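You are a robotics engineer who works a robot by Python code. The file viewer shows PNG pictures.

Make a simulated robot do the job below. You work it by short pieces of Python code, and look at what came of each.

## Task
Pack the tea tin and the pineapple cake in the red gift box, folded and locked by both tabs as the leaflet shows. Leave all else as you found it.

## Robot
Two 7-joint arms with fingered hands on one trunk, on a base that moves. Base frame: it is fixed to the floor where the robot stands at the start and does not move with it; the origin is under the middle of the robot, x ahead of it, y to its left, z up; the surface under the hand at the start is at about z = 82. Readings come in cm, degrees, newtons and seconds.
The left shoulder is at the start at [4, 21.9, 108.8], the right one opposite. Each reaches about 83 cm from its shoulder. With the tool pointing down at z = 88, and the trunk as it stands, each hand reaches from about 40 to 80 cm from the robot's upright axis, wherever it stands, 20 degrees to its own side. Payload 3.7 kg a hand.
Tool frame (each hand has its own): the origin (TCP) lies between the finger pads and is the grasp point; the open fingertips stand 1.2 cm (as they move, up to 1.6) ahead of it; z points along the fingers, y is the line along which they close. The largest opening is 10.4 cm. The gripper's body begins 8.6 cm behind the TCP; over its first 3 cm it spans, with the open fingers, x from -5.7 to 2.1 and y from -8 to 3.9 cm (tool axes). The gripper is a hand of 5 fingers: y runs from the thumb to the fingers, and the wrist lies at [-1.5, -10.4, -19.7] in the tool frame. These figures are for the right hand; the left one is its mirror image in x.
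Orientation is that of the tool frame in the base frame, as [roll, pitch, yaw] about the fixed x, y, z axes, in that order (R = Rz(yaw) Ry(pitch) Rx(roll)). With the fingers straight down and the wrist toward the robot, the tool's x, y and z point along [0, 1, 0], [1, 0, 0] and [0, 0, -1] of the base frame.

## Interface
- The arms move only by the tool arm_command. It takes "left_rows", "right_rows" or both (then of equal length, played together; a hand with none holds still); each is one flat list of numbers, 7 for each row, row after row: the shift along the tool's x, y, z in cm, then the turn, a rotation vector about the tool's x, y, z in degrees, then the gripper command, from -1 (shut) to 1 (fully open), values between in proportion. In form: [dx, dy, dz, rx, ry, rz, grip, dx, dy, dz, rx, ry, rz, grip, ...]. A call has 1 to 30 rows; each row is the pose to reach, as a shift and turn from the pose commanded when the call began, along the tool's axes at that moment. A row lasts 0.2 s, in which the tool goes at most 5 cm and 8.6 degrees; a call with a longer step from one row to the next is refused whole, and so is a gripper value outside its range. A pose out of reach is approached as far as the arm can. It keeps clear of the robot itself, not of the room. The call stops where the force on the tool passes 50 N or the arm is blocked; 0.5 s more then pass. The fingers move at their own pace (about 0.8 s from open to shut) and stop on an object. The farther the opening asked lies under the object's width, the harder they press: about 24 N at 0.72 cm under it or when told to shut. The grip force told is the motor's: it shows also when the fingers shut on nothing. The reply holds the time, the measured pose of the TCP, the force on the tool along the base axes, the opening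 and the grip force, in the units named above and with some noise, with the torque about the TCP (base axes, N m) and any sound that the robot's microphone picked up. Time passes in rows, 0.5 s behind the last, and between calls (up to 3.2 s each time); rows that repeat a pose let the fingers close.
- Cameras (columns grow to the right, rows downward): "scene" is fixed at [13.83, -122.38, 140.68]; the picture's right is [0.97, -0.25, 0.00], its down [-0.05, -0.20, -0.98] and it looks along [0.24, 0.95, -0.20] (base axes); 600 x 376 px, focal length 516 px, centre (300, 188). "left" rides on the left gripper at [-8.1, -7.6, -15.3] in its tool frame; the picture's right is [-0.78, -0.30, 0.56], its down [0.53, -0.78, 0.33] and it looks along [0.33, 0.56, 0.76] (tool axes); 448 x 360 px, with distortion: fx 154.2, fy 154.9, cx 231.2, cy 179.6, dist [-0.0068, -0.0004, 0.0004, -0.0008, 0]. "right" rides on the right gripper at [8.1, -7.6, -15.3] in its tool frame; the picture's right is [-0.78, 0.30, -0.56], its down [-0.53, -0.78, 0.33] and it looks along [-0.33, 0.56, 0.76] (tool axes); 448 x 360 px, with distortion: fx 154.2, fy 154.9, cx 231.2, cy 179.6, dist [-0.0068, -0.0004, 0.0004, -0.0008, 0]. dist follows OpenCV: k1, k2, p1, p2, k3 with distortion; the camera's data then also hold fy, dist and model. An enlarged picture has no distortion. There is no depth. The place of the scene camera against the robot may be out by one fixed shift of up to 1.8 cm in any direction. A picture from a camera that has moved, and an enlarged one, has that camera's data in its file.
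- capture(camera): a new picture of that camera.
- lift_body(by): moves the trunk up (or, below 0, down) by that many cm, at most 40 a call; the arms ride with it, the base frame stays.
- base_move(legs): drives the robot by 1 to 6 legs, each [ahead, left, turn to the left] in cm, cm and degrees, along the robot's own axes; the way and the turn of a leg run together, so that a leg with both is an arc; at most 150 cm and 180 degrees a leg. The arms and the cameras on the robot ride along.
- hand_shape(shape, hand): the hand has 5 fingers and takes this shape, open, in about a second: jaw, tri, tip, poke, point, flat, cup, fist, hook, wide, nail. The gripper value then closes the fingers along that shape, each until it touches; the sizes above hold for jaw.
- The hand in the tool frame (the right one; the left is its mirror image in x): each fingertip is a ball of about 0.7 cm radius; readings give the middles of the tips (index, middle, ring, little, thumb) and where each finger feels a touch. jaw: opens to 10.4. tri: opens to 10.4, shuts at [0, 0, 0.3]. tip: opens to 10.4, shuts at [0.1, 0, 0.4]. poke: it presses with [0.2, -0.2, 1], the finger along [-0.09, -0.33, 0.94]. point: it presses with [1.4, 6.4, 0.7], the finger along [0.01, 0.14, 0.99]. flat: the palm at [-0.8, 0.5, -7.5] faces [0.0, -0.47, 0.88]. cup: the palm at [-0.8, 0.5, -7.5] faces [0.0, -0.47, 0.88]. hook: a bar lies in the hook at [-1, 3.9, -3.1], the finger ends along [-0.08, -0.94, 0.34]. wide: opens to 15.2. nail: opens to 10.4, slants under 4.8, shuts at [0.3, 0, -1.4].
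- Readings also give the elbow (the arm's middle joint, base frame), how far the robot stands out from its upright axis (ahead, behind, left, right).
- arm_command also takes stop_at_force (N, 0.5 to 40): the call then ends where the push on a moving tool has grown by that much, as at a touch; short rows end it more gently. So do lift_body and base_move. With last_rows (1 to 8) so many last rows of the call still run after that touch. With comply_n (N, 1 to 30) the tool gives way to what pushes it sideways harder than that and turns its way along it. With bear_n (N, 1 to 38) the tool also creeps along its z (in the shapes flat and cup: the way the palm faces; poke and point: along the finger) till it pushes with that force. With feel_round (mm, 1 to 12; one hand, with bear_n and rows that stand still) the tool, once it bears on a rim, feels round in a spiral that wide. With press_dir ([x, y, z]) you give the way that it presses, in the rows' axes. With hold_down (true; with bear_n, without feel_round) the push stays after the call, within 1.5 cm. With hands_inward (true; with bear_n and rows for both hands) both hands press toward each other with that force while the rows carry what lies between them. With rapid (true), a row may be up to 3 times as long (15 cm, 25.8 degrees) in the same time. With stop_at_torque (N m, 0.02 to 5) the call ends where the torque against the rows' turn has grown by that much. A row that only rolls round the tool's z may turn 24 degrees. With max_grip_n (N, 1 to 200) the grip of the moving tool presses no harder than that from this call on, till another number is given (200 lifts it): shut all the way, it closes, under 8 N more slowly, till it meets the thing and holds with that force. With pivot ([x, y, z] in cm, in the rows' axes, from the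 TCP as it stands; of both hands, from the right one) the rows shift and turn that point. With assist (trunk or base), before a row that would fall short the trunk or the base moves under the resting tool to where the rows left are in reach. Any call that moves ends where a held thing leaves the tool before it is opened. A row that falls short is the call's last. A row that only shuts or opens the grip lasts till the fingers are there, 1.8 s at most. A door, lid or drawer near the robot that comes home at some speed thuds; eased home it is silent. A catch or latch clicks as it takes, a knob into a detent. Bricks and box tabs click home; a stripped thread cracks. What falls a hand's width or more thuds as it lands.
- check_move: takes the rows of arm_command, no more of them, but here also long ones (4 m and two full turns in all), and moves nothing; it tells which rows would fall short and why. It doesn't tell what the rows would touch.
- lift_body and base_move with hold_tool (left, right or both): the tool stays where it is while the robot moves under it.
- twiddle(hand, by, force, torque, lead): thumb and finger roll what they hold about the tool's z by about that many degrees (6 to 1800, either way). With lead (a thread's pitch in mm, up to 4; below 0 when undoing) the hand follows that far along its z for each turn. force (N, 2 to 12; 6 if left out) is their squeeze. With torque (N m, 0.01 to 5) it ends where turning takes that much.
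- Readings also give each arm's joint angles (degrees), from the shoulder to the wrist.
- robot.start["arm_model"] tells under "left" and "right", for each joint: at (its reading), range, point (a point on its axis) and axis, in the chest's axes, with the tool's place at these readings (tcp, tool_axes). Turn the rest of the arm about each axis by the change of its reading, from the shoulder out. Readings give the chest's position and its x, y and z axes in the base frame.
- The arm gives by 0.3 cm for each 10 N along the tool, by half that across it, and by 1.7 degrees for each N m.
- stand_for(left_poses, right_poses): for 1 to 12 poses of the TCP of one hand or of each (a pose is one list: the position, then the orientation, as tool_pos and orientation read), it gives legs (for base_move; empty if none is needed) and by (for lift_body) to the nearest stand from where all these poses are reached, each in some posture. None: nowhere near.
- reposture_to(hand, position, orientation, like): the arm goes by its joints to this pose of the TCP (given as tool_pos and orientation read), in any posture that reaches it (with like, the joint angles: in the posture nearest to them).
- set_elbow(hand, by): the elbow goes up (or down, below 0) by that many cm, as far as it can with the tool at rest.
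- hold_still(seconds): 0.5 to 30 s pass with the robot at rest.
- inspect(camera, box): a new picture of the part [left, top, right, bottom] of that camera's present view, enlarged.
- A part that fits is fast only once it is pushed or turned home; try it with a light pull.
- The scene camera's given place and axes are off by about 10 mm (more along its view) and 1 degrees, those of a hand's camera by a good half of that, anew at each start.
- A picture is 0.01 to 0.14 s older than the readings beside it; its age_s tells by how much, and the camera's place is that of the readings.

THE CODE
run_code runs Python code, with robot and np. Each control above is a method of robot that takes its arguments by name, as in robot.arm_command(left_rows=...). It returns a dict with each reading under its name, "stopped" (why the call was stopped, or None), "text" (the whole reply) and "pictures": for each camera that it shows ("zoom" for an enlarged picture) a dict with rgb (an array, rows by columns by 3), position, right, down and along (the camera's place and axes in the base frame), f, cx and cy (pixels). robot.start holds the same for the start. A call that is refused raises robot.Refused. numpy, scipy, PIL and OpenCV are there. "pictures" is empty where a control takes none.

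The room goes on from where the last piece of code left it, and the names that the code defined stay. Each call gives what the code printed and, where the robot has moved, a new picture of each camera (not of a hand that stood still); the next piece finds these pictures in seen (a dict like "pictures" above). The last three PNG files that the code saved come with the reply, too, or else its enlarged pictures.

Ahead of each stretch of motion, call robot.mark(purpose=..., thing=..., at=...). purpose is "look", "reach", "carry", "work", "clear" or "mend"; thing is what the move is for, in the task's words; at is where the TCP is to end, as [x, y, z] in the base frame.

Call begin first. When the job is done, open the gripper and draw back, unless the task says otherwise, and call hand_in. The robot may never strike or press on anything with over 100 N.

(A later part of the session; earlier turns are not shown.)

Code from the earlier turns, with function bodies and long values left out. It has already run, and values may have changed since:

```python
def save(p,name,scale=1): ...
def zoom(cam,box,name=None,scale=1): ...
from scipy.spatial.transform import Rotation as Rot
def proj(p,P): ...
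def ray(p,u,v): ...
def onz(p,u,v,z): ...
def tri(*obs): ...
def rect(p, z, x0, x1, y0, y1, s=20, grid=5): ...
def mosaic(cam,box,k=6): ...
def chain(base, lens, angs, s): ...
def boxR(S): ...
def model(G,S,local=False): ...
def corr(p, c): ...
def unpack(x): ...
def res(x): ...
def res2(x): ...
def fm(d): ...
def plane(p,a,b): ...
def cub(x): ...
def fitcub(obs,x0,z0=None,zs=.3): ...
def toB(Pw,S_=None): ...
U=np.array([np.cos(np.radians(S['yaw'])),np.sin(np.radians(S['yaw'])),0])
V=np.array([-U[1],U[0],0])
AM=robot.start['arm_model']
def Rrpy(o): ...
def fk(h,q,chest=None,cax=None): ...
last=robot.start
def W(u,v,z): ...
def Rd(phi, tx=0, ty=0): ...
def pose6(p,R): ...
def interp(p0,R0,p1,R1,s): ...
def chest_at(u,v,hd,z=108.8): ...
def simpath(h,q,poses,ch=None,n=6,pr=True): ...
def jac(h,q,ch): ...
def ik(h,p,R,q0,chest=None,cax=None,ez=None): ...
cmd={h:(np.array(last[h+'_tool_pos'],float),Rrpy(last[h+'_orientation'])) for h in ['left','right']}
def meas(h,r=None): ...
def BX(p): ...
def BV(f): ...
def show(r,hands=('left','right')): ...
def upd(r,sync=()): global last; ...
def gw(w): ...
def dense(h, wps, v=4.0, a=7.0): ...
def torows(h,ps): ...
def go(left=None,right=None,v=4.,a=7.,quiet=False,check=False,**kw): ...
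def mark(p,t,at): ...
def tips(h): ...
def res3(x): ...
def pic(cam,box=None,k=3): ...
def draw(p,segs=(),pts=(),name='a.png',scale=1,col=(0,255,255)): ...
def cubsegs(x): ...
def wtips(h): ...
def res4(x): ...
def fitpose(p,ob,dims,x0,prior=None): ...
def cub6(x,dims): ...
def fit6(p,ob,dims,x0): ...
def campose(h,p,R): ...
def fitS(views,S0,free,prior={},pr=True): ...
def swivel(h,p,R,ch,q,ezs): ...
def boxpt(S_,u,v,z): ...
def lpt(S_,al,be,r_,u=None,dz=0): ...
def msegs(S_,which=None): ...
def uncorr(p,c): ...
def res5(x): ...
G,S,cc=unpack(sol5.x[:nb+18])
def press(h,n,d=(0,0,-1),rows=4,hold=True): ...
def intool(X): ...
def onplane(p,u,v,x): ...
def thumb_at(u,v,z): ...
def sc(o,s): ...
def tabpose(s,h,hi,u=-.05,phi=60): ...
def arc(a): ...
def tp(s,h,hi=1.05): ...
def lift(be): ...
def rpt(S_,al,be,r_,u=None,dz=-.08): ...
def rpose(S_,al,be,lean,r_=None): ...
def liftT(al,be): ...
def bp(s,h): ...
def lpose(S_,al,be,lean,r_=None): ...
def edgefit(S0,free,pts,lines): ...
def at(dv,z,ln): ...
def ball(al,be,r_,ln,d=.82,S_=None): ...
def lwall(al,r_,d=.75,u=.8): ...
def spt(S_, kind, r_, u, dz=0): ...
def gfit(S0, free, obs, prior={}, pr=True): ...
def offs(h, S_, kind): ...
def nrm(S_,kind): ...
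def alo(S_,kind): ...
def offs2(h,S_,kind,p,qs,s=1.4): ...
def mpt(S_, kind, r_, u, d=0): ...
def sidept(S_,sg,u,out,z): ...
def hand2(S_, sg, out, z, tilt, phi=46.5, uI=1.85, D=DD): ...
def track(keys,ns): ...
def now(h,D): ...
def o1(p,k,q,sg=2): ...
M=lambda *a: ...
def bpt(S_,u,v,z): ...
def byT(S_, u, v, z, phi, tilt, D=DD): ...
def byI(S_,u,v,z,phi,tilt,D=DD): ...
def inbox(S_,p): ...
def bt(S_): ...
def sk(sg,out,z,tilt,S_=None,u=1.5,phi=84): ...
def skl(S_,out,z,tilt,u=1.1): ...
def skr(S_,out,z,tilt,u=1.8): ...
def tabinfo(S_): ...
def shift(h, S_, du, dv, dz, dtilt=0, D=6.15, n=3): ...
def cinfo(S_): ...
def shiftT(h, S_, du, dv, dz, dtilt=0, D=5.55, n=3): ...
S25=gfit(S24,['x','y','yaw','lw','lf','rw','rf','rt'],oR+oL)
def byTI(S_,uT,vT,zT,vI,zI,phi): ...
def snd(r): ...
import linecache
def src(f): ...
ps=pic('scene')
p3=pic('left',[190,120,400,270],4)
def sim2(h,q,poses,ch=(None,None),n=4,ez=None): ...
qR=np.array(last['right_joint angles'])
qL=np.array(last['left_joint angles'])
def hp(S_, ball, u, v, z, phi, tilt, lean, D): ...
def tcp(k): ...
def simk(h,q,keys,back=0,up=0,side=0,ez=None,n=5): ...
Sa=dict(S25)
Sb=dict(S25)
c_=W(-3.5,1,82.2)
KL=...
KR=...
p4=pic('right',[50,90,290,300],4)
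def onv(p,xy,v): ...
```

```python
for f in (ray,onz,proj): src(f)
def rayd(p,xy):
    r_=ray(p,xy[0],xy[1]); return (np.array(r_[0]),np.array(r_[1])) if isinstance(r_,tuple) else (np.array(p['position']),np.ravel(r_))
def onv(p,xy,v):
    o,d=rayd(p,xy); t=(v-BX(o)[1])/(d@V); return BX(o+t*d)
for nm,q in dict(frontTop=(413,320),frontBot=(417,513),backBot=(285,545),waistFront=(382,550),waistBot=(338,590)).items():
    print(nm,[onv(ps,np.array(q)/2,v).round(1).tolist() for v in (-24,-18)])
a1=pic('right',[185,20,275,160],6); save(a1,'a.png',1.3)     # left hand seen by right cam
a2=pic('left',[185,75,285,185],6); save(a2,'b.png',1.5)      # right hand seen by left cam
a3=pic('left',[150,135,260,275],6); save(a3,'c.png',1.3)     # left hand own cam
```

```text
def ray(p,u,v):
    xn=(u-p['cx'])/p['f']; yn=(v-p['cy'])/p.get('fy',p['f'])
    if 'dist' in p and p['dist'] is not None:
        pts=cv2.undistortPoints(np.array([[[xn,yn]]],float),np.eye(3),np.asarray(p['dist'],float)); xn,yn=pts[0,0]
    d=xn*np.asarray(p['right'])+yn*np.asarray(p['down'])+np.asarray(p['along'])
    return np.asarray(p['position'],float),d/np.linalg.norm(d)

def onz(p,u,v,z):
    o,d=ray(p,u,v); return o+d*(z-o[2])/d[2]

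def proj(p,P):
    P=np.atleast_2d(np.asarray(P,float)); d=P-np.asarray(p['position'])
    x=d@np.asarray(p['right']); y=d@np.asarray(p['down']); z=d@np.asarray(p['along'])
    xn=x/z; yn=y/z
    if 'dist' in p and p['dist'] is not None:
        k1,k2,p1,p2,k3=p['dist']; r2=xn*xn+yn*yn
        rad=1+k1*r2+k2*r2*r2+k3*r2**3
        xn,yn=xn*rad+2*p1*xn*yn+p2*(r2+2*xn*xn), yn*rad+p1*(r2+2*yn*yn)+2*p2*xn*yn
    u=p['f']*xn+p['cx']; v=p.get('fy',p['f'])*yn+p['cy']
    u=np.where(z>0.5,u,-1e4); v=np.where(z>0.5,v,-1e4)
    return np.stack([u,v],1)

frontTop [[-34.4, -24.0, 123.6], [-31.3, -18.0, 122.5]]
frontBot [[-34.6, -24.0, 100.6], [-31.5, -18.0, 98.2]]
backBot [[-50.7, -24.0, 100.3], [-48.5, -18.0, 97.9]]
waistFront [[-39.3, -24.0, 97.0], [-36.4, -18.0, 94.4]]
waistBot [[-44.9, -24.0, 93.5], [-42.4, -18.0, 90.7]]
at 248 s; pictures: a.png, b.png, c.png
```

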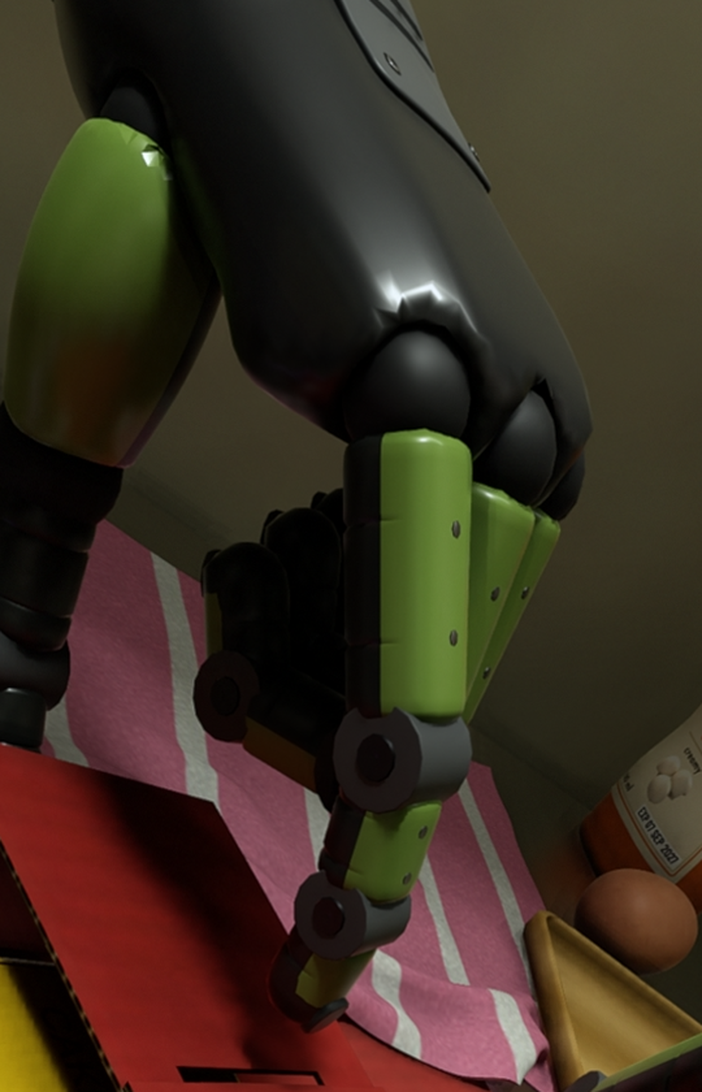

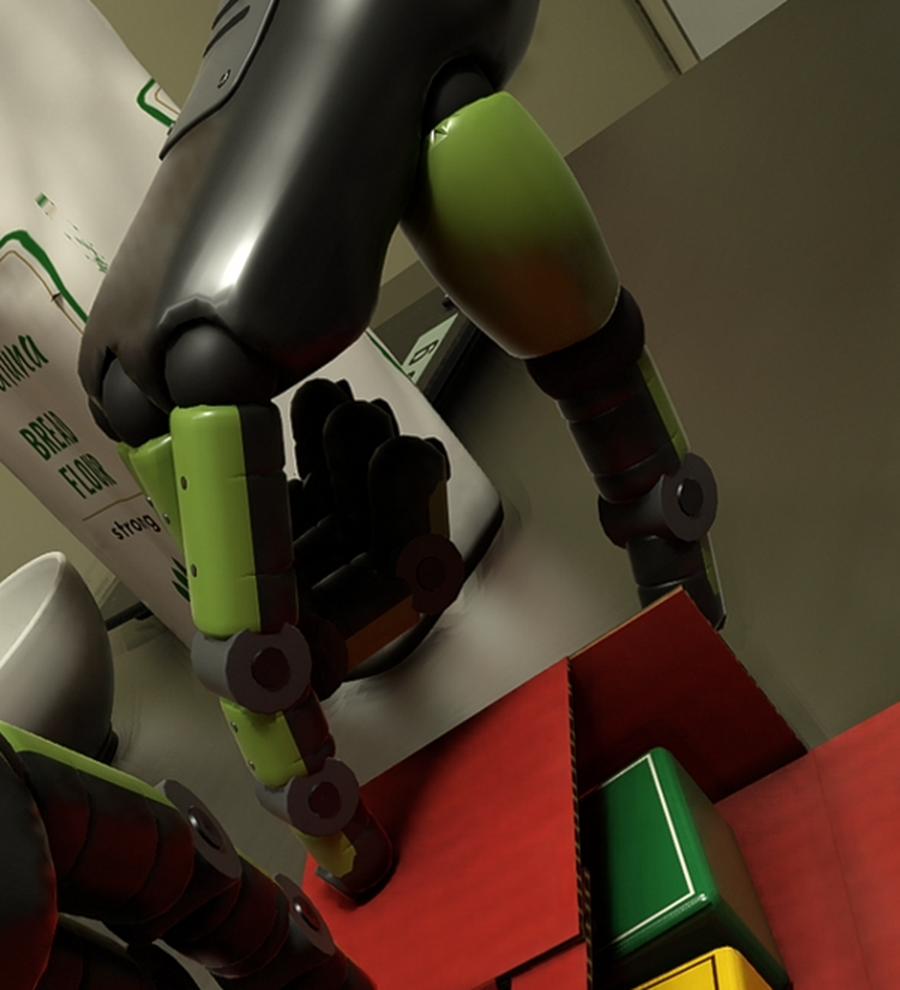

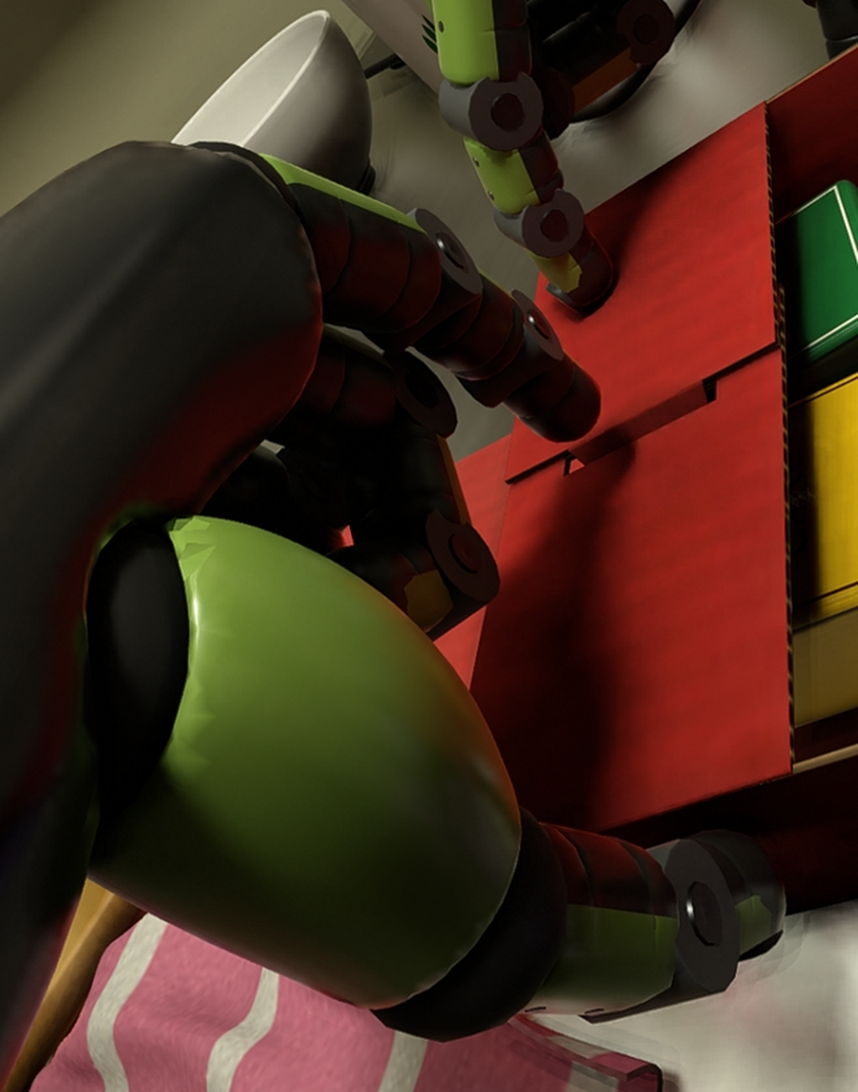

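```python
def tri2(obs):
    A=np.zeros((3,3)); b=np.zeros(3)
    for p,xy,s in obs:
        o,d=ray(p,(xy[0]+.5)/s,(xy[1]+.5)/s); Q=np.eye(3)-np.outer(d,d); A+=Q; b+=Q@o
    X=np.linalg.solve(A,b); return X,[round(float(np.linalg.norm(np.cross(X-ray(p,(xy[0]+.5)/s,(xy[1]+.5)/s)[0],ray(p,(xy[0]+.5)/s,(xy[1]+.5)/s)[1]))),2) for p,xy,s in obs]
pL,RL=meas('left')
for nm,o in dict(iPIP=[(a1,(375,760),1.3),(a3,(449,247),1.3)],iDIP=[(a1,(322,914),1.3),(a3,(538,322),1.3)],mDIP=[(a1,(226,694),1.3),(a3,(467,547),1.3)],mPIP=[(a1,(345,765),1.3),(a3,(425,388),1.3)],tIP=[(p4,(631,63),1.2),(a3,(701,914),1.3)]).items():
    X,e=tri2(o); print(nm,(RL.T@(X-pL)).round(2),e)
def onx(p,xy,s,h,x):
    P_,R_=meas(h); o,d=ray(p,(xy[0]+.5)/s,(xy[1]+.5)/s); o=R_.T@(o-P_); d=R_.T@d; return (o+d*(x-o[0])/d[0]).round(2)
print('R tIP',onx(a2,(689,497),1.5,'right',1.0),'R tMCP',onx(a2,(590,345),1.5,'right',.5),'R iMCP',onx(a2,(217,367),1.5,'right',1.0),'R iPIP',onx(a2,(266,668),1.5,'right',1.3),'R iDIP',onx(a2,(324,797),1.5,'right',.9))
# contents
for nm,xy,z in (('cakeFL',(503,556),82.2),('tinFL',(464,364),82.2)): print(nm,inbox(S25,onz(p3,xy[0]/1.4,xy[1]/1.4,z)).round(2))
for nm,xy,z in (('cakeFL',(550,313),82.2),('cakeFR',(612,444),82.2),('tinFL',(634,487),82.2),('tinFR',(722,636),82.2)): print(nm,inbox(S25,onz(p4,xy[0]/1.2,xy[1]/1.2,z)).round(2))
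for nm,xy in dict(LipL=(67,174),LipR=(214,924),S1L=(197,375),S0L=(228,374),S1R=(247,589),S0R=(281,583)).items(): print(nm,inbox(S25,onz(p4,xy[0]/1.2,xy[1]/1.2,82.2)).round(2))
for nm,xy in dict(LipL=(1131,543),LipR=(748,68),S1R=(775,198),S0R=(754,208),S1L=(869,336),S0L=(846,345)).items(): print(nm,inbox(S25,onz(p3,xy[0]/1.4,xy[1]/1.4,82.2)).round(2))
```

```text
iPIP [-1.11  4.52 -3.76] [0.05, 0.05]
iDIP [-0.79  4.44 -1.26] [0.07, 0.07]
mDIP [ 0.29  0.33 -3.28] [0.0, 0.0]
mPIP [ 0.35  3.09 -3.21] [0.02, 0.02]
tIP [-0.7  -4.83 -1.96] [0.01, 0.01]
R tIP [ 1.   -4.37 -2.06] R tMCP [ 0.5  -3.87 -5.35] R iMCP [ 1.    3.24 -8.08] R iPIP [ 1.3   5.01 -3.78] R iDIP [ 0.9   5.04 -1.26]
cakeFL [-3.22  4.45 82.2 ]
tinFL [-3.11 -1.74 82.2 ]
cakeFL [-3.41  4.37 82.2 ]
cakeFR [-3.22 -0.23 82.2 ]
tinFL [-3.11 -1.64 82.2 ]
tinFR [-2.42 -6.31 82.2 ]
LipL [-12.81   7.57  82.2 ]
LipR [-12.81  -7.68  82.2 ]
S1L [-11.52   2.37  82.2 ]
S0L [-11.04   2.38  82.2 ]
S1R [-11.54  -2.45  82.2 ]
S0R [-11.04  -2.46  82.2 ]
LipL [-12.76   7.55  82.2 ]
LipR [-12.72  -7.83  82.2 ]
S1R [-11.5   -2.54  82.2 ]
S0R [-11.03  -2.54  82.2 ]
S1L [-11.5    2.29  82.2 ]
S0L [-11.08   2.3   82.2 ]
at 248 s; pictures: none, as the robot has not moved
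```

```python
def hmodel(h,D):
    d=(D-8.2)/2
    ch={'idx':[((0,D/2,.40),.7),((0,4.55+.8*d,-1.27),.8),((-.15,4.6+.5*d,-3.76),.95),((-.4,3.2,-8.1),1.1)],
        'thb':[((0,-D/2,.30),.72),((.15,-4.7-.8*d,-1.96),.85),((0,-4.3-.5*d,-5.3),1.1),((-.3,-4-.25*d,-8.2),1.7),((0,-4,-11),1.5)],
        'mid':[((.9,-.43,-4.63),.7),((1.1,.33,-3.28),.78),((1.2,3.1,-3.2),.9),((1.5,3,-8),1.05)],
        'rng':[((2.46,-.68,-5.5),.7),((2.7,.05,-4.2),.75),((2.9,2.6,-3.9),.88),((3.3,2.6,-8.3),1.)],
        'lit':[((3.63,-.8,-6.2),.65),((4,-.1,-5),.7),((4.4,1.7,-4.9),.8),((4.8,2,-8.6),1.)],
        'palm':[((0,1,-9.3),2.),((3.6,.6,-9.5),2.1),((2.8,-3.5,-13),2.8),((.5,-3.5,-13),2.7),((0,1,-9.3),2.)],
        'wrist':[((1.5,-5,-14),3.2),((1.5,-10.4,-19.7),4.3)],'cam':[((-8.1,-7.6,-15.8),2.2),((-4,-7.6,-16.5),1.5)]}
    out=[]
    for nm,c in ch.items():
        for i,((a,ra),(b,rb)) in enumerate(zip(c[:-1],c[1:])):
            for t in np.linspace(0,1,7): out.append((nm+str(i),np.array(a)*(1-t)+np.array(b)*t,ra*(1-t)+rb*t))
    N=[o[0] for o in out]; P=np.array([o[1] for o in out]); r=np.array([o[2] for o in out])
    if h=='right': P[:,0]*=-1
    return N,P,r
def hworld(h,key):
    p,R=tcp(key); N,P,r=hmodel(h,key[2]); return N,p+P@R.T,r
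PAN={'LW':('FFL','FBL','LWF'),'RW':('FFR','FBR','RWF'),'LF':('LWN','LWB','LFF'),'RF':('RWN','RWB','RFF'),'FW':('FFL','FFR','FWL'),'Lip':('FWL','FWR','LipL'),'BW':('FBL','FBR','BWL'),'Lid':('BWL','BWR','LidL'),'BT':('BTbL','BTbR',None),'Fl':('FFL','FFR','FBL')}
def clr(h,key,S_,thr=.45,skip=()):
    N,P,r=hworld(h,key); m=model(G,S_); res={}
    for nm,(a,b,c) in PAN.items():
        if nm in skip: continue
        o=m[a]-[0,0,.08]; e1=m[b]-m[a]; e2=(m[c]-m[a]) if c else (m['BTtL']+m['BTtR']-m['BTbL']-m['BTbR'])/2
        s=np.clip((P-o)@e1/(e1@e1),0,1); t=np.clip((P-o)@e2/(e2@e2),0,1)
        res[nm]=np.linalg.norm(P-o-np.outer(s,e1)-np.outer(t,e2),axis=1)-r-.08
    B=np.array([BX(x) for x in P]); res['table']=np.hypot(np.maximum(-10.8-B[:,0],0),np.maximum(B[:,2]-82.05,0))-r
    bd=lambda X,lo,hi: np.linalg.norm(np.maximum(np.maximum(np.array(lo)-X,X-np.array(hi)),0),axis=1)
    Q=np.array([inbox(S_,x) for x in P]); res['cake']=bd(Q,(-3.35,-.5,82),(3,4.7,85))-r; res['tin']=bd(Q,(-3.1,-6.5,82),(3,-1.3,85))-r
    res['flour']=bd(B,(9.6,-22,82),(22,-13,103))-r-1.5; res['torso']=bd(B,(-52,-24,100.5),(-34.5,3,124))-r-1.
    out={}
    for k,dv in res.items():
        for i in np.argsort(dv):
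            if dv[i]>thr: break
            out.setdefault(k+':'+N[i][:3],(N[i][3:],round(float(dv[i]),2)))
    return ' '.join('%s%s=%.2f'%(k,v[0],v[1]) for k,v in out.items())
def hh(kl,kr):
    N1,P1,r1=hworld('left',kl); N2,P2,r2=hworld('right',kr); d=np.linalg.norm(P1[:,None]-P2[None],axis=2)-r1[:,None]-r2[None]
    i,j=np.unravel_index(d.argmin(),d.shape); return '%s-%s %.1f'%(N1[i],N2[j],d[i,j])
Sa=dict(S25,lw=88,lf=93,rw=92,rf=87); c_=bpt(S25,-.02,-.08,0); Sa.update(x=c_[0],y=c_[1])
H_=np.array([-G['a']-G['hf'],82.12])
def lipkey(th,d,zI,v=-1.2,phi=18,lean=8,D=4.1,off=.8):
    t=np.radians(th); C=H_+d*np.array([-np.cos(t),np.sin(t)])+off*np.array([-np.sin(t),-np.cos(t)])
    return hp(Sa,'T',C[0],v,C[1],phi,np.degrees(np.arcsin((zI-C[1])/D)),lean,D)
LK=[(0,hp(Sa,'T',-13.9,-1.2,81.45,18,27,8,4.1)),(15,lipkey(0,2.9,83.25)),(35,lipkey(30,2.5,83.25)),(60,lipkey(60,2.2,83.25)),(90,lipkey(90,2.0,83.3)),(110,lipkey(110,2,83.6)),(130,lipkey(130,2,84.3)),(150,lipkey(150,2,84.9)),(172,lipkey(172,2,85.3))]
kLp=hp(Sa,'I',14.5,-1,83.2,-45,0,-10,3.4)
for th,k in LK: print(th,'I',inbox(Sa,k[0]).round(2),'tilt',round(np.degrees(np.arcsin(k[1][2,1]))),clr('right',k,dict(Sa,fl=th)),'|',hh(kLp,k))
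simk('right',qR,[k for _,k in LK])
print(clr('left',kLp,Sa)); simk('left',qL,[kLp]);
```

```text
0 I [-1.042e+01 -7.000e-02  8.331e+01] tilt 27 Lip:idx0=0.37 | cam0-idx2 16.4
15 I [-9.020e+00 -8.000e-02  8.325e+01] tilt 28 FW:idx0=0.31 Lip:thb0=0.21 Lip:idx0=0.45 | cam0-idx2 15.4
35 I [-8.270e+00  5.000e-02  8.325e+01] tilt 8 FW:idx0=0.30 Lip:thb0=-0.33 | cam0-idx2 12.0
60 I [-7.470e+00  6.000e-02  8.325e+01] tilt -5 FW:idx0=0.30 Lip:thb0=-0.36 | cam0-palm0 10.0
90 I [-6.54e+00  4.00e-02  8.33e+01] tilt -12 FW:idx0=0.35 Lip:thb0=-0.01 | cam0-palm3 8.3
110 I [-5.78e+00  5.00e-02  8.36e+01] tilt -9 Lip:thb0=0.01 cake:idx1=0.38 | cam0-palm0 7.9
130 I [-4.99e+00  7.00e-02  8.43e+01] tilt 2 Lip:thb0=0.03 cake:idx0=0.35 | cam0-idx2 8.2
150 I [-4.47e+00  2.00e-02  8.49e+01] tilt 15 Lip:thb0=0.04 cake:idx0=0.32 | cam0-idx2 9.0
172 I [-4.35 -0.11 85.3 ] tilt 31 FW:thb0=0.31 Lip:thb0=0.04 table:thb0=0.45 cake:idx0=0.29 | cam0-idx2 10.9
0 [ -13.    8.  -45.  131. -163.   52. -171.] err 9.21 elbow [-46. -36.  85.] wrist [-26. -17.  96.]
1 [ -11.    8.  -45.  128. -163.   50. -171.] err 8.68 elbow [-45. -35.  85.] wrist [-25. -16.  96.]
2 [  77.   14. -113.  124. -162.   65.  -85.] err 0.0 elbow [-10. -38. 108.] wrist [-21. -12. 101.]
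3 [  84.   10. -110.  116. -137.   60.  -94.] err 0.0 elbow [ -9. -36. 112.] wrist [-17.  -9. 104.]
4 [  87.    7. -109.  110. -124.   58. -101.] err 0.0 elbow [ -9. -35. 114.] wrist [-14.  -7. 105.]
5 [  87.    8. -109.  110. -126.   57. -101.] err 0.0 elbow [ -9. -35. 114.] wrist [-14.  -7. 105.]
6 [  83.   11. -110.  116. -146.   58.  -92.] err 0.0 elbow [ -9. -37. 112.] wrist [-16. -10. 104.]
7 [  65.   18. -101.  121. -163.   63.  -99.] err 2.89 elbow [-12. -41. 103.] wrist [-19. -12. 101.]
8 [  -3.    5.  -44.  123. -163.   49. -171.] err 7.1 elbow [-40. -34.  85.] wrist [-21. -15.  96.]
Lid:idx0=0.21 Lid:thb0=0.29 table:idx0=0.38
0 [ 26.  26. -14.  97.  45. -79.  -1.] err 0.0 elbow [-26.  25.  92.] wrist [  0.  18. 103.]
at 248 s; pictures: none, as the robot has not moved
```

```python
def best(h,key,q0,back=0,up=0,side=0,turn=0,ezs=(88,94,100,106,112,118,124),pr=False):
    ch=(np.array(last['chest position'])-U*back+V*side+[0,0,up],(Rot.from_euler('z',turn,degrees=True).as_matrix()@np.array(last['chest axes']).T).T)
    rg=np.array(AM[h]['range']); p,R=tcp(key); out=[]
    for ez in ezs:
        q,e=ik(h,p,R,q0,*ch,ez=ez+up); q,e=ik(h,p,R,q,*ch)
        if e<.05:
            pts=fk(h,q,*ch)[2]; out.append((round(np.minimum(q-rg[:,0],rg[:,1]-q).min()),q.round(0).astype(int).tolist(),BX(pts[3]).round(0).astype(int).tolist(),BX(pts[5]).round(0).astype(int).tolist()))
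    out.sort(key=lambda x:-x[0])
    return out if pr else (out[0] if out else None)
qn=np.array([90,10,-100,110,-130,70,-90.])
for back in (0,7):
  for phi in (-20,0,18):
    for lean in (-10,10,35):
        print(back,phi,lean,best('right',hp(Sa,'T',-13.9,-1.2,81.45,phi,27,lean,4.1),qn,back,ezs=(100,108,116,124)))
```

```text
0 -20 -10 None
0 -20 10 (1, [82, -20, -136, 121, -159, 114, -25], [-11, -20, 111], [-33, -8, 95])
0 -20 35 None
0 0 -10 (1, [80, -19, -133, 120, -163, 113, -51], [-11, -21, 110], [-33, -7, 95])
0 0 10 None
0 0 35 (1, [-16, 13, -39, 125, -163, 35, -165], [-47, -38, 86], [-25, -20, 92])
0 18 -10 None
0 18 10 None
0 18 35 (1, [25, 36, -73, 120, -163, 21, -130], [-28, -50, 92], [-20, -22, 92])
7 -20 -10 (1, [78, -16, -124, 105, -154, 114, -53], [-18, -22, 109], [-33, -1, 95])
7 -20 10 (5, [92, -18, -139, 116, -157, 98, -22], [-17, -22, 116], [-33, -8, 95])
7 -20 35 None
7 0 -10 (4, [92, -19, -137, 115, -158, 97, -45], [-18, -21, 116], [-33, -7, 95])
7 0 10 None
7 0 35 (1, [3, 19, -45, 117, -163, 33, -149], [-44, -41, 86], [-25, -20, 92])
7 18 -10 None
7 18 10 None
7 18 35 (1, [43, 35, -84, 109, -163, 12, -116], [-28, -49, 97], [-20, -22, 92])
at 248 s; pictures: none, as the robot has not moved
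```

```python
def Sat(u,v,yaw,**k): c=W(u,v,82.2); return dict(Sa,x=c[0],y=c[1],yaw=23.48+yaw,**k)
Sb=Sat(-5,1,8)
for back,side,up in ((0,0,0),(0,6,0),(-3,6,0)):
  for phi in (0,20,35):
    for lean in (0,20):
        print(back,side,phi,lean,best('right',hp(Sb,'I',19.3,0,83.3,phi,-16,lean,4.4),qn,back,up,side,ezs=(98,104,110)))
print('press'); 
for phi in (0,20): print(best('right',hp(Sa,'I',14,-3,83.2,phi,0,10,4.4),qn,ezs=(98,104,110)))
print('left lip')
for phi in (-45,-30):
  for lean in (0,-20):
    for k in (hp(Sa,'T',-13.9,0,81.45,phi,25,lean,4.6),hp(Sa,'T',-10.35,0,84.1,phi,-10,lean,4.6)): print(phi,lean,best('left',k,qL,ezs=(86,92,98)))
```

```text
0 0 0 0 (4, [78, -19, -89, 33, -116, 68, -132], [-11, -21, 110], [8, 1, 106])
0 0 0 20 (19, [79, -4, -96, 51, -103, 53, -120], [-9, -28, 110], [8, -5, 104])
0 0 20 0 (7, [78, -16, -89, 34, -109, 64, -155], [-11, -22, 110], [9, -1, 106])
0 0 20 20 (15, [79, -8, -95, 37, -84, 53, -157], [-10, -26, 110], [12, -7, 104])
0 0 35 0 None
0 0 35 20 None
0 6 0 0 (19, [79, -4, -91, 53, -116, 70, -126], [-9, -22, 110], [8, 1, 106])
0 6 0 20 (30, [79, 7, -95, 63, -104, 53, -119], [-9, -29, 110], [8, -5, 104])
0 6 20 0 (21, [79, -2, -91, 53, -109, 64, -150], [-9, -23, 110], [9, -1, 106])
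0 6 20 20 (17, [79, 4, -94, 51, -86, 53, -155], [-9, -27, 110], [12, -7, 104])
0 6 35 0 (2, [79, -2, -90, 49, -102, 62, -170], [-9, -24, 110], [10, -2, 106])
0 6 35 20 None
-3 6 0 0 (22, [79, -1, -93, 64, -118, 72, -119], [-6, -24, 110], [8, 1, 106])
-3 6 0 20 (33, [79, 10, -96, 73, -109, 54, -111], [-6, -30, 110], [8, -5, 104])
-3 6 20 0 (25, [79, 2, -92, 64, -112, 66, -142], [-6, -26, 110], [9, -1, 106])
-3 6 20 20 (27, [79, 9, -95, 63, -92, 52, -145], [-6, -30, 110], [12, -7, 104])
-3 6 35 0 (11, [79, 3, -92, 61, -106, 63, -161], [-6, -26, 110], [10, -2, 106])
-3 6 35 20 None
press
(22, [67, -1, -83, 72, -139, 59, -120], [-11, -30, 104], [0, -3, 103])
(24, [79, 1, -101, 66, -108, 39, -145], [-9, -31, 110], [4, -6, 103])
left lip
-45 0 None
-45 0 (8, [25, 33, -47, 136, 28, -100, 40], [-28, 27, 92], [-17, 3, 105])
-45 -20 (5, [-34, -5, 5, 139, 48, -61, -35], [-56, 9, 89], [-28, 12, 95])
-45 -20 (12, [4, 17, -13, 132, 36, -100, 19], [-36, 20, 86], [-15, 10, 104])
-30 0 (1, [-23, 28, -45, 143, -42, -62, 48], [-50, 25, 89], [-33, 2, 96])
-30 0 (7, [26, 32, -50, 137, 22, -106, 55], [-27, 27, 92], [-18, 2, 105])
-30 -20 (2, [-41, 6, -9, 142, 22, -39, -5], [-60, 14, 91], [-31, 9, 95])
-30 -20 (7, [1, 18, -15, 137, 27, -98, 33], [-38, 20, 86], [-17, 9, 104])
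at 248 s; pictures: none, as the robot has not moved
```

```python
def wedge(h,key,S_):
    N,P,r=hworld(h,key); a=inbox(S_,P[[i for i,n in enumerate(N) if n=='thb0'][-1]])-inbox(S_,P[N.index('thb0')]); return round(np.degrees(np.arctan2(-a[0],a[2])))
def lipkeys(v,phi,lean,D):
    f=lambda th,d,zI: lipkey(th,d,zI,v,phi,lean,D)
    return [(0,hp(Sa,'T',-13.9,v,81.4,phi,np.degrees(np.arcsin(1.85/D)),lean,D)),(18,f(0,2.5,83.2)),(42,f(30,2.4,83.15)),(68,f(60,2.1,83.2)),(90,f(88,1.9,83.25)),(110,f(110,1.9,83.5)),(130,f(130,1.9,84.3)),(150,f(150,1.9,85.1)),(172,f(172,1.9,85.6))]
kRp=hp(Sa,'I',15,0,83.2,0,0,18,4.4)
for v,phi,lean,D in ((0,-40,-15,4.7),(0,-30,-20,4.3)):
    LK=lipkeys(v,phi,lean,D); print(v,phi,lean,D)
    for th,k in LK: print(th,'I',np.round(inbox(Sa,k[0]),2).tolist(),'tilt',round(np.degrees(np.arcsin(k[1][2,1]))),'wedge',wedge('left',k,Sa),clr('left',k,dict(Sa,fl=th)),'|',hh(k,kRp))
    simk('left',qL,[k for _,k in LK],up=5)
print(best('right',kRp,qn,up=5,ezs=(96,102,108)),best('right',hp(Sb,'I',19.3,0,83.3,0,-16,20,4.4),qn,up=5,ezs=(96,102,108)))
```

```text
0 -40 -15 4.7
0 I [-10.59, -2.78, 83.25] tilt 23 wedge 28 Lip:idx0=0.31 | idx2-wrist0 13.6
18 I [-8.76, -2.77, 83.2] tilt 24 wedge 28 FW:idx0=0.26 Lip:thb0=-0.57 | idx2-wrist0 12.4
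42 I [-8.46, -3.0, 83.15] tilt 6 wedge 12 FW:idx0=0.20 Lip:thb0=-0.43 table:idx0=0.34 | idx2-wrist0 10.1
68 I [-7.71, -3.01, 83.2] tilt -4 wedge 3 FW:idx0=0.25 Lip:thb0=-0.26 table:idx0=0.38 | palm0-wrist0 8.4
90 I [-6.87, -2.98, 83.25] tilt -9 wedge 0 FW:idx0=0.30 Lip:thb0=-0.02 table:idx0=0.43 | palm3-wrist0 7.1
110 I [-6.1, -2.99, 83.5] tilt -8 wedge 0 LF:rng1=0.10 LF:lit2=0.16 RF:rng2=-0.06 Lip:thb0=0.01 | palm1-cam0 6.5
130 I [-5.36, -3.02, 84.3] tilt 3 wedge 9 LF:rng1=0.37 RF:rng1=0.05 Lip:thb0=0.02 | idx2-wrist0 7.0
150 I [-4.86, -2.9, 85.1] tilt 17 wedge 21 Lip:thb0=0.04 | idx2-wrist0 7.9
172 I [-4.7, -2.59, 85.6] tilt 31 wedge 37 FW:thb0=0.30 Lip:thb0=0.04 | idx2-wrist0 9.6
0 [-39.   2.  -5. 133.  35. -42. -27.] err 0.0 elbow [-58.  12.  95.] wrist [-29.  10.  96.]
1 [-35.   3.  -4. 131.  36. -43. -26.] err 0.0 elbow [-57.  13.  94.] wrist [-28.  10.  95.]
2 [-23.  -3.  -4. 135.  20. -74. -12.] err 0.0 elbow [-51.   9.  91.] wrist [-23.   9. 101.]
3 [-13.  -4.  -5. 133.  15. -91.  -6.] err 0.0 elbow [-45.   9.  90.] wrist [-19.   8. 103.]
4 [ -7.  -5.  -5. 130.  14. -98.  -4.] err 0.01 elbow [-42.   9.  90.] wrist [-17.   8. 104.]
5 [ -6.  -4.  -4. 129.  15. -98.  -4.] err 0.0 elbow [-42.   9.  90.] wrist [-16.   8. 104.]
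6 [-13.  -4.  -2. 132.  20. -84.  -9.] err 0.0 elbow [-45.   9.  90.] wrist [-19.  10. 103.]
7 [-22.  -2.   1. 133.  30. -64. -19.] err 0.0 elbow [-50.  10.  91.] wrist [-22.  11. 100.]
8 [-30.   3.   1. 129.  48. -41. -34.] err 0.0 elbow [-55.  13.  93.] wrist [-25.  12.  95.]
0 -30 -20 4.3
0 I [-10.54, -1.94, 83.25] tilt 25 wedge 37 Lip:idx0=0.31 | idx2-wrist0 14.4
18 I [-8.71, -1.93, 83.2] tilt 26 wedge 37 FW:idx0=0.26 Lip:thb0=-0.28 | idx2-wrist0 13.3
42 I [-8.34, -2.13, 83.15] tilt 7 wedge 17 FW:idx0=0.20 Lip:thb0=-0.30 table:idx0=0.38 | idx2-wrist0 10.7
68 I [-7.59, -2.14, 83.2] tilt -5 wedge 7 FW:idx0=0.25 Lip:thb0=-0.18 table:idx0=0.38 | idx2-wrist0 9.1
90 I [-6.76, -2.12, 83.25] tilt -10 wedge 2 FW:idx0=0.30 Lip:thb0=0.03 table:idx0=0.44 cake:rng1=0.33 | palm0-wrist0 8.0
110 I [-5.99, -2.12, 83.5] tilt -9 wedge 3 LF:rng2=-0.01 LF:lit2=0.11 LF:mid2=0.41 RF:mid2=0.28 RF:rng2=0.41 Lip:thb0=0.00 cake:mid2=0.38 | palm1-cam0 7.4
130 I [-5.23, -2.15, 84.3] tilt 3 wedge 13 LF:rng1=0.18 RF:mid2=0.41 Lip:thb0=0.02 | idx2-wrist0 7.6
150 I [-4.77, -2.04, 85.1] tilt 18 wedge 29 Lip:thb0=0.04 | idx2-wrist0 8.7
172 I [-4.71, -1.77, 85.6] tilt 34 wedge 48 FW:thb0=0.30 Lip:thb0=0.04 | idx2-wrist0 10.5
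0 [-43.  -3.  -4. 132.  39. -34. -29.] err 0.0 elbow [-60.  10.  97.] wrist [-31.   9.  94.]
1 [-39.  -2.  -2. 131.  39. -35. -28.] err 0.0 elbow [-59.  10.  96.] wrist [-30.  10.  94.]
2 [-27. -11.   0. 136.  19. -70. -12.] err 0.0 elbow [-53.   5.  93.] wrist [-25.   9. 100.]
3 [-16. -12.   1. 134.  12. -89.  -5.] err 0.0 elbow [-47.   5.  91.] wrist [-20.   9. 102.]
4 [-10. -12.   1. 131.  11. -97.  -2.] err 0.01 elbow [-44.   5.  90.] wrist [-18.   9. 103.]
5 [ -9. -12.   2. 131.  11. -97.  -3.] err 0.0 elbow [-43.   5.  90.] wrist [-17.   9. 104.]
6 [-16. -11.   3. 134.  17. -82.  -8.] err 0.0 elbow [-47.   5.  91.] wrist [-20.  10. 102.]
7 [-27. -10.   4. 134.  30. -59. -20.] err 0.0 elbow [-52.   6.  92.] wrist [-24.  11.  99.]
8 [-35.  -0.   1. 128.  52. -32. -38.] err 0.0 elbow [-57.  11.  94.] wrist [-27.  12.  94.]
(19, [63, -4, -87, 61, -137, 45, -119], [-12, -28, 107], [1, -2, 102]) (16, [75, -7, -101, 44, -100, 46, -122], [-10, -27, 113], [8, -5, 104])
at 248 s; pictures: none, as the robot has not moved
```

```python
mark('clear','side flaps of the red gift box',cmd['right'][0]+[0,0,5])
r=upd(robot.lift_body(by=5),('left','right')); show(r); snd(r)
p3=pic('left',[190,120,390,280],4); p4=pic('right',[70,100,290,300],4); p2=pic('scene',[195,220,320,300],6)
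draw(p3,msegs(Sa),name='a.png',scale=1.4); draw(p4,msegs(Sa),name='b.png',scale=1.2); save(p2,'c.png',1.4)
```

```text
t 249.2 stopped None
left tcp [-5.54  8.72 92.18] err [0. 0. 0.] 0.0 F [ 0.  -0.2 -0.1] w 6.84 g 0.1 elbow [-39.  30.  95.] q [ -3  36   5 123  78 -69 -40]
right tcp [-2.19 -2.94 91.56] err [0. 0. 0.] 0.0 F [-0.9  0.5  0.3] w 7.3 g 0.1 elbow [-15. -47. 109.] q [  65   30  -86  110 -131   37 -159]
SOUND {} []
at 249 s; pictures: scene, right, left, a.png, b.png, c.png
```

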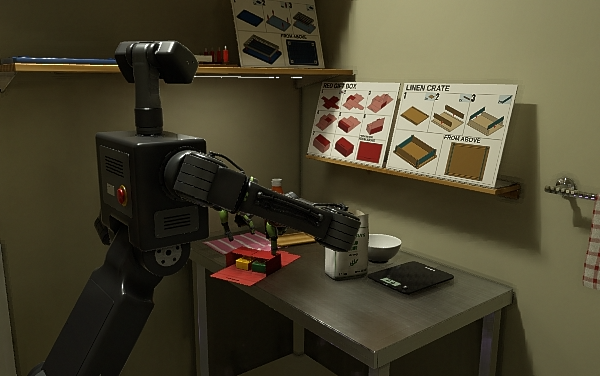

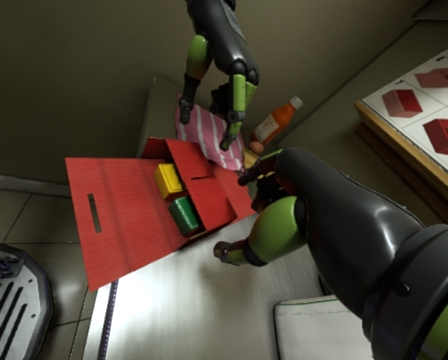

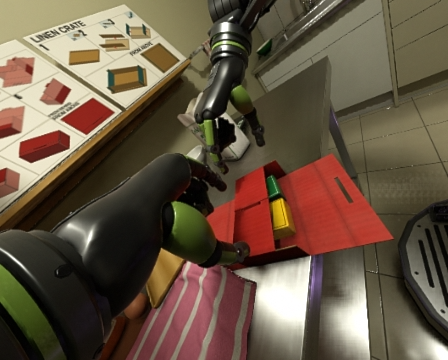

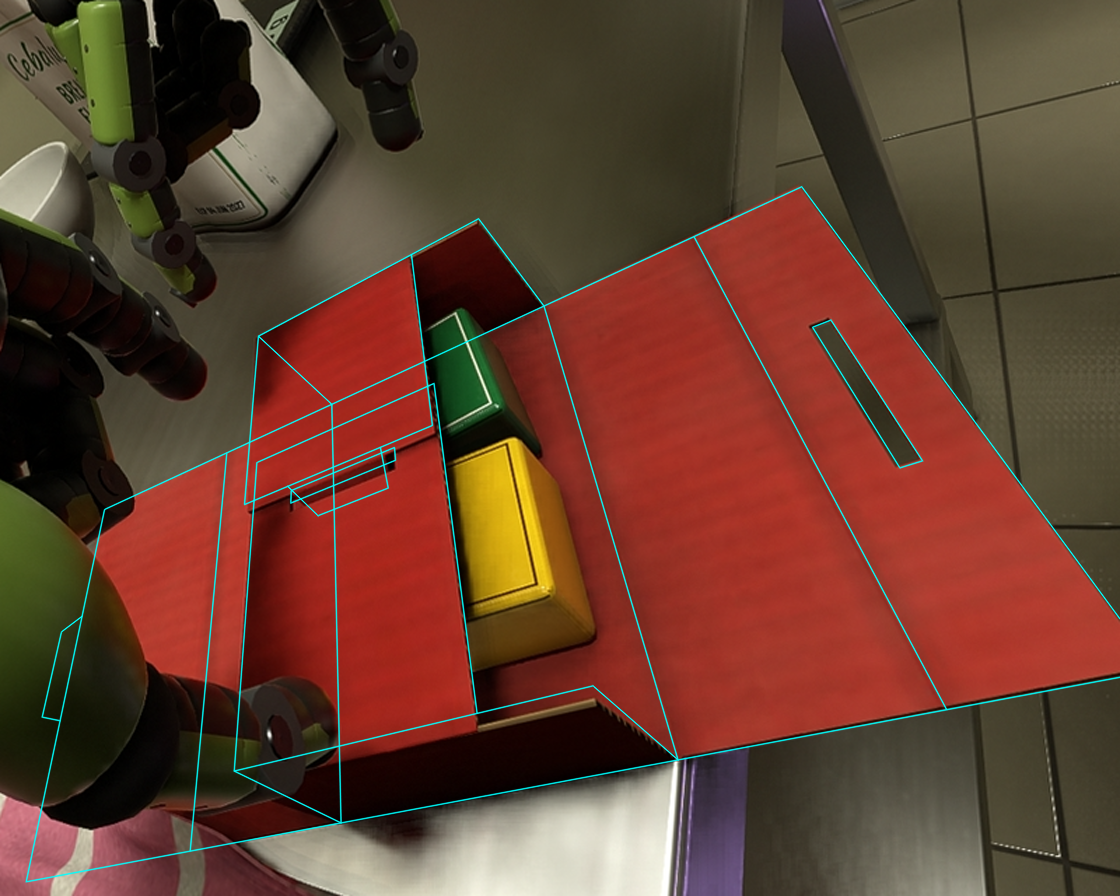

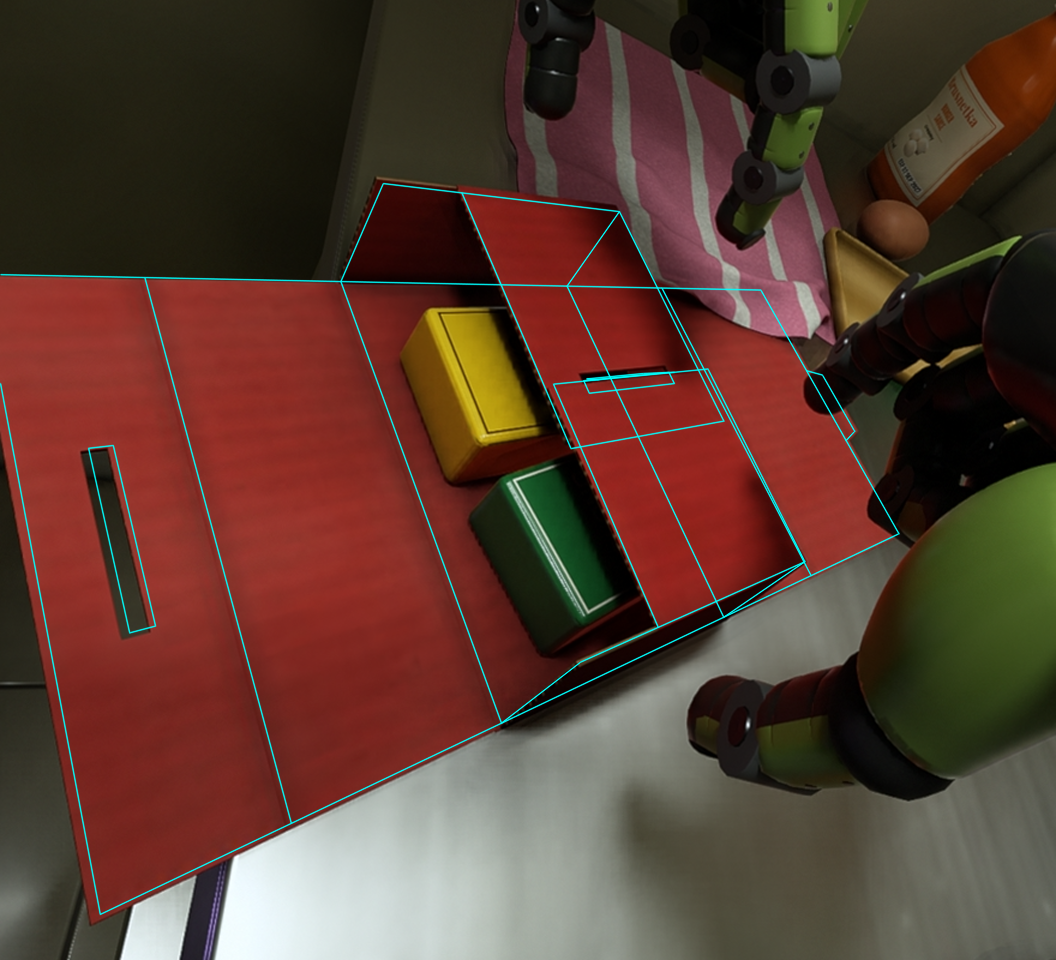

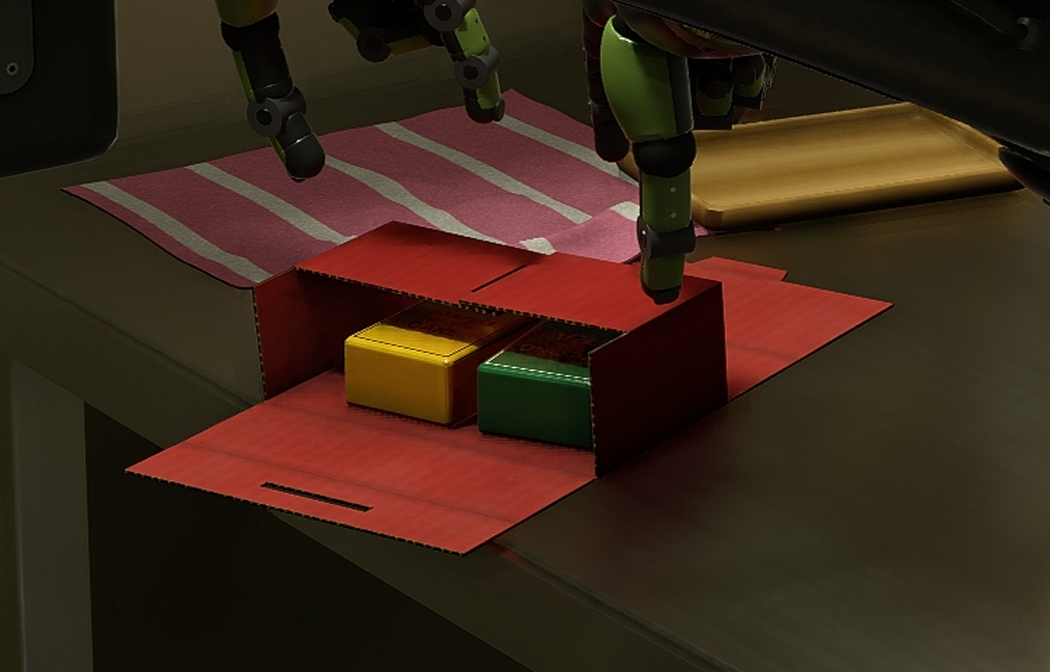

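```python
Sa.update(lw=85,lf=95,rw=93,rf=87)
vL,phL,leL,DL=-3.6,-25,-14,4.1
k0=hp(Sa,'T',-13.9,vL,81.4,phL,np.degrees(np.arcsin(1.9/DL)),leL,DL)
KL=[now('left',8.2),hp(Sa,'T',-10,2.5,89.5,-45,24,-10,DL),hp(Sa,'T',-13.9,vL+.6,85,phL,27,leL,DL),k0]
KR=[now('right',8.7),hp(Sa,'I',11,-1.5,90.5,20,5,10,4.4),hp(Sa,'I',15,0,86,3,0,17,4.4),hp(Sa,'I',15,0,83.4,0,0,18,4.4)]
for a_,b_ in zip(KL,KR): print(clr('left',a_,Sa),'|',clr('right',b_,Sa),'|',hh(a_,b_))
wl=track(KL,[5,4,3]); wr=track(KR,[5,4,3])
go(left=wl,right=wr,check=True)
```

```text
|  | idx0-idx0 3.9
 |  | idx2-cam0 7.3
torso:wrist0=-1.67 |  | idx2-wrist0 13.7
Lip:idx0=0.36 | Lid:idx0=0.41 | idx2-wrist0 13.7
12 rows left hand would fall short: row 5, 6, 7 (row 5: joint 4 at its end (1 is at the shoulder); short by 1.3 cm and 5.0 degrees; another posture of the arm reaches the last pose; with assist the robot looks for a place from which the rows are in reach)
left fingertips at the last pose, as now bent (base frame): [[35.6, 23.3, 84.3], [29.1, 23.1, 86.4], [28.1, 24.6, 86.6], [27.4, 25.6, 86.9], [28.8, 20.8, 80.6]]
right fingertips at the last pose, as now bent (base frame): [[49.6, 46.0, 83.5], [48.0, 40.9, 88.1], [49.1, 39.4, 88.4], [49.9, 38.4, 88.6], [43.5, 39.7, 83.6]]
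at 249 s; pictures: scene
```

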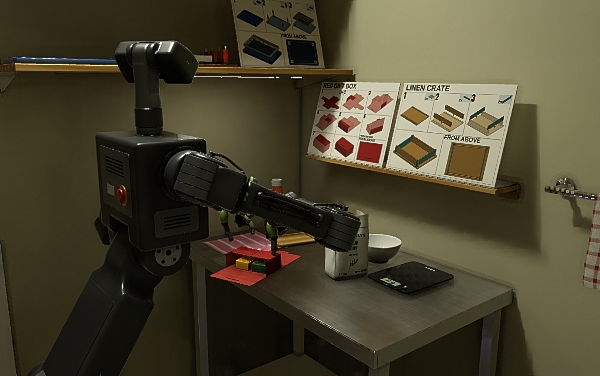

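```python
_s=''.join(l if l.endswith('\n') else l+'\n' for l in linecache.cache[clr.__code__.co_filename][2])
_s=_s[_s.index('def clr('):_s.index('def hh(')].replace("(-52,-24,100.5),(-34.5,3,124)","BX(last['chest position'])+[-8,-13.6,-15.7],BX(last['chest position'])+[9.6,13.4,8]")
exec(_s)
KL=[now('left',8.2),hp(Sa,'T',-8.5,5,87.6,-55,16,-10,DL),hp(Sa,'T',-13.7,vL+1.2,83.6,-29,22,leL,DL),k0]
wl=track(KL,[4,5,3])
for t in np.linspace(0,1,5):
    for a_,b_ in zip(KL[:-1],KL[1:]):
        p_,R_=interp(a_[0],a_[1],b_[0],b_[1],t); s=clr('left',(p_,R_,a_[2]+(b_[2]-a_[2])*t),Sa)
        if s: print(t,s)
txt=robot.check_move(left_rows=torows('left',dense('left',wl)),right_rows=torows('right',dense('right',wr)))['text'] if len(dense('left',wl))==len(dense('right',wr)) else (len(dense('left',wl)),len(dense('right',wr)))
print(txt)
```

```text
0.5 Lip:thb0=0.35
0.75 Lip:thb0=0.32
1.0 Lip:idx0=0.36
every row is in reach
left fingertips at the last pose, as now bent (base frame): [[35.6, 23.3, 84.3], [29.1, 23.1, 86.4], [28.1, 24.6, 86.6], [27.4, 25.6, 86.9], [28.8, 20.8, 80.6]]
right fingertips at the last pose, as now bent (base frame): [[49.6, 46.0, 83.5], [48.0, 40.9, 88.1], [49.1, 39.4, 88.4], [49.9, 38.4, 88.6], [43.5, 39.7, 83.6]]
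at 249 s; pictures: scene
```

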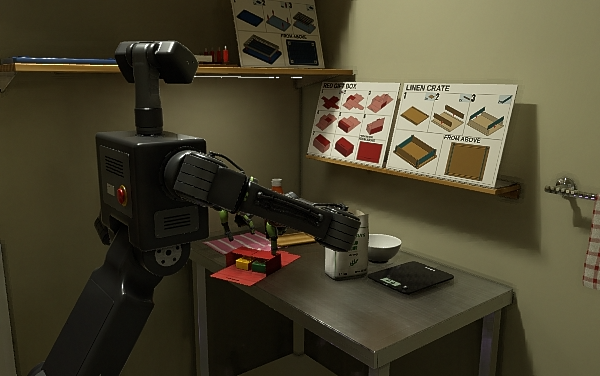

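```python
KL=[now('left',DL),hp(Sa,'T',-8.5,5,87.8,-55,16,-10,DL),hp(Sa,'T',-14.2,vL+1.2,84,-29,22,leL,DL),k0]
KR[0]=now('right',4.4)
wl=track(KL,[4,5,3]); wr=track(KR,[5,4,3])
mark('reach','front lip of the red gift box',tcp(k0)[0])
r=go(left=wl,right=wr)
if not r['stopped']:
    mark('work','hold the red gift box by its lid',cmd['right'][0])
    r=press('right',16,rows=4)
bt(Sa); print(last['right_touch'],last['left_touch'])
p3=pic('left',[190,110,400,300],4); draw(p3,msegs(Sa),pts=wtips('left'),name='a.png',scale=1.3); p2=pic('scene',[195,220,320,300],6); save(p2,'c.png',1.4)
```

```text
t 252.2 stopped None
left tcp [-13.91  -4.84  82.72] err [ 0.15 -0.19  0.09] 0.3 F [-0.6  0.5  0.1] w 2.58 g 0.0 elbow [-60.  10.  96.] q [-42  -1 -20 130 -11 -24  11]
right tcp [ 7.82  8.65 83.64] err [ 0.08  0.09 -0.07] 0.3 F [ 0.5  0.7 -0.1] w 2.84 g 0.1 elbow [-12. -28. 107.] q [  63   -4  -87   62 -137   45 -119]
  > left joints allow a turn about the tool's z of: [320.0, 0.0]
  > right joints allow a turn about the tool's z of: [50.0, -20.0]
t 253.5 stopped None
right tcp [ 7.93  8.67 83.31] err [0. 0. 0.] 0.0 F [-0.7 -3.3 16.6] w 2.95 g 0.1 elbow [-12. -28. 107.] q [  63   -4  -87   60 -137   44 -120]
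  > left_mean force: [-0.25, 0.08, 0.0]
  > right_mean force: [0.96, -2.4, 11.29]
  > right_still pressing with: 16
  > right_touch: [[-0.55, 2.36, 1.13], -, -, -, [-0.61, -2.52, 1.08]]
  > right joints allow a turn about the tool's z of: [40.0, -20.0]
left [[-10.68, -5.28, 83.52], [-14.08, -3.75, 81.64]]
right [[15.21, 0.08, 82.92], [10.69, -0.01, 82.96]]
[[-0.55, 2.36, 1.13], None, None, None, [-0.61, -2.52, 1.08]] [None, None, None, None, [-0.04, -3.49, 0.55]]
at 253 s; pictures: scene, right, left, a.png, c.png
```

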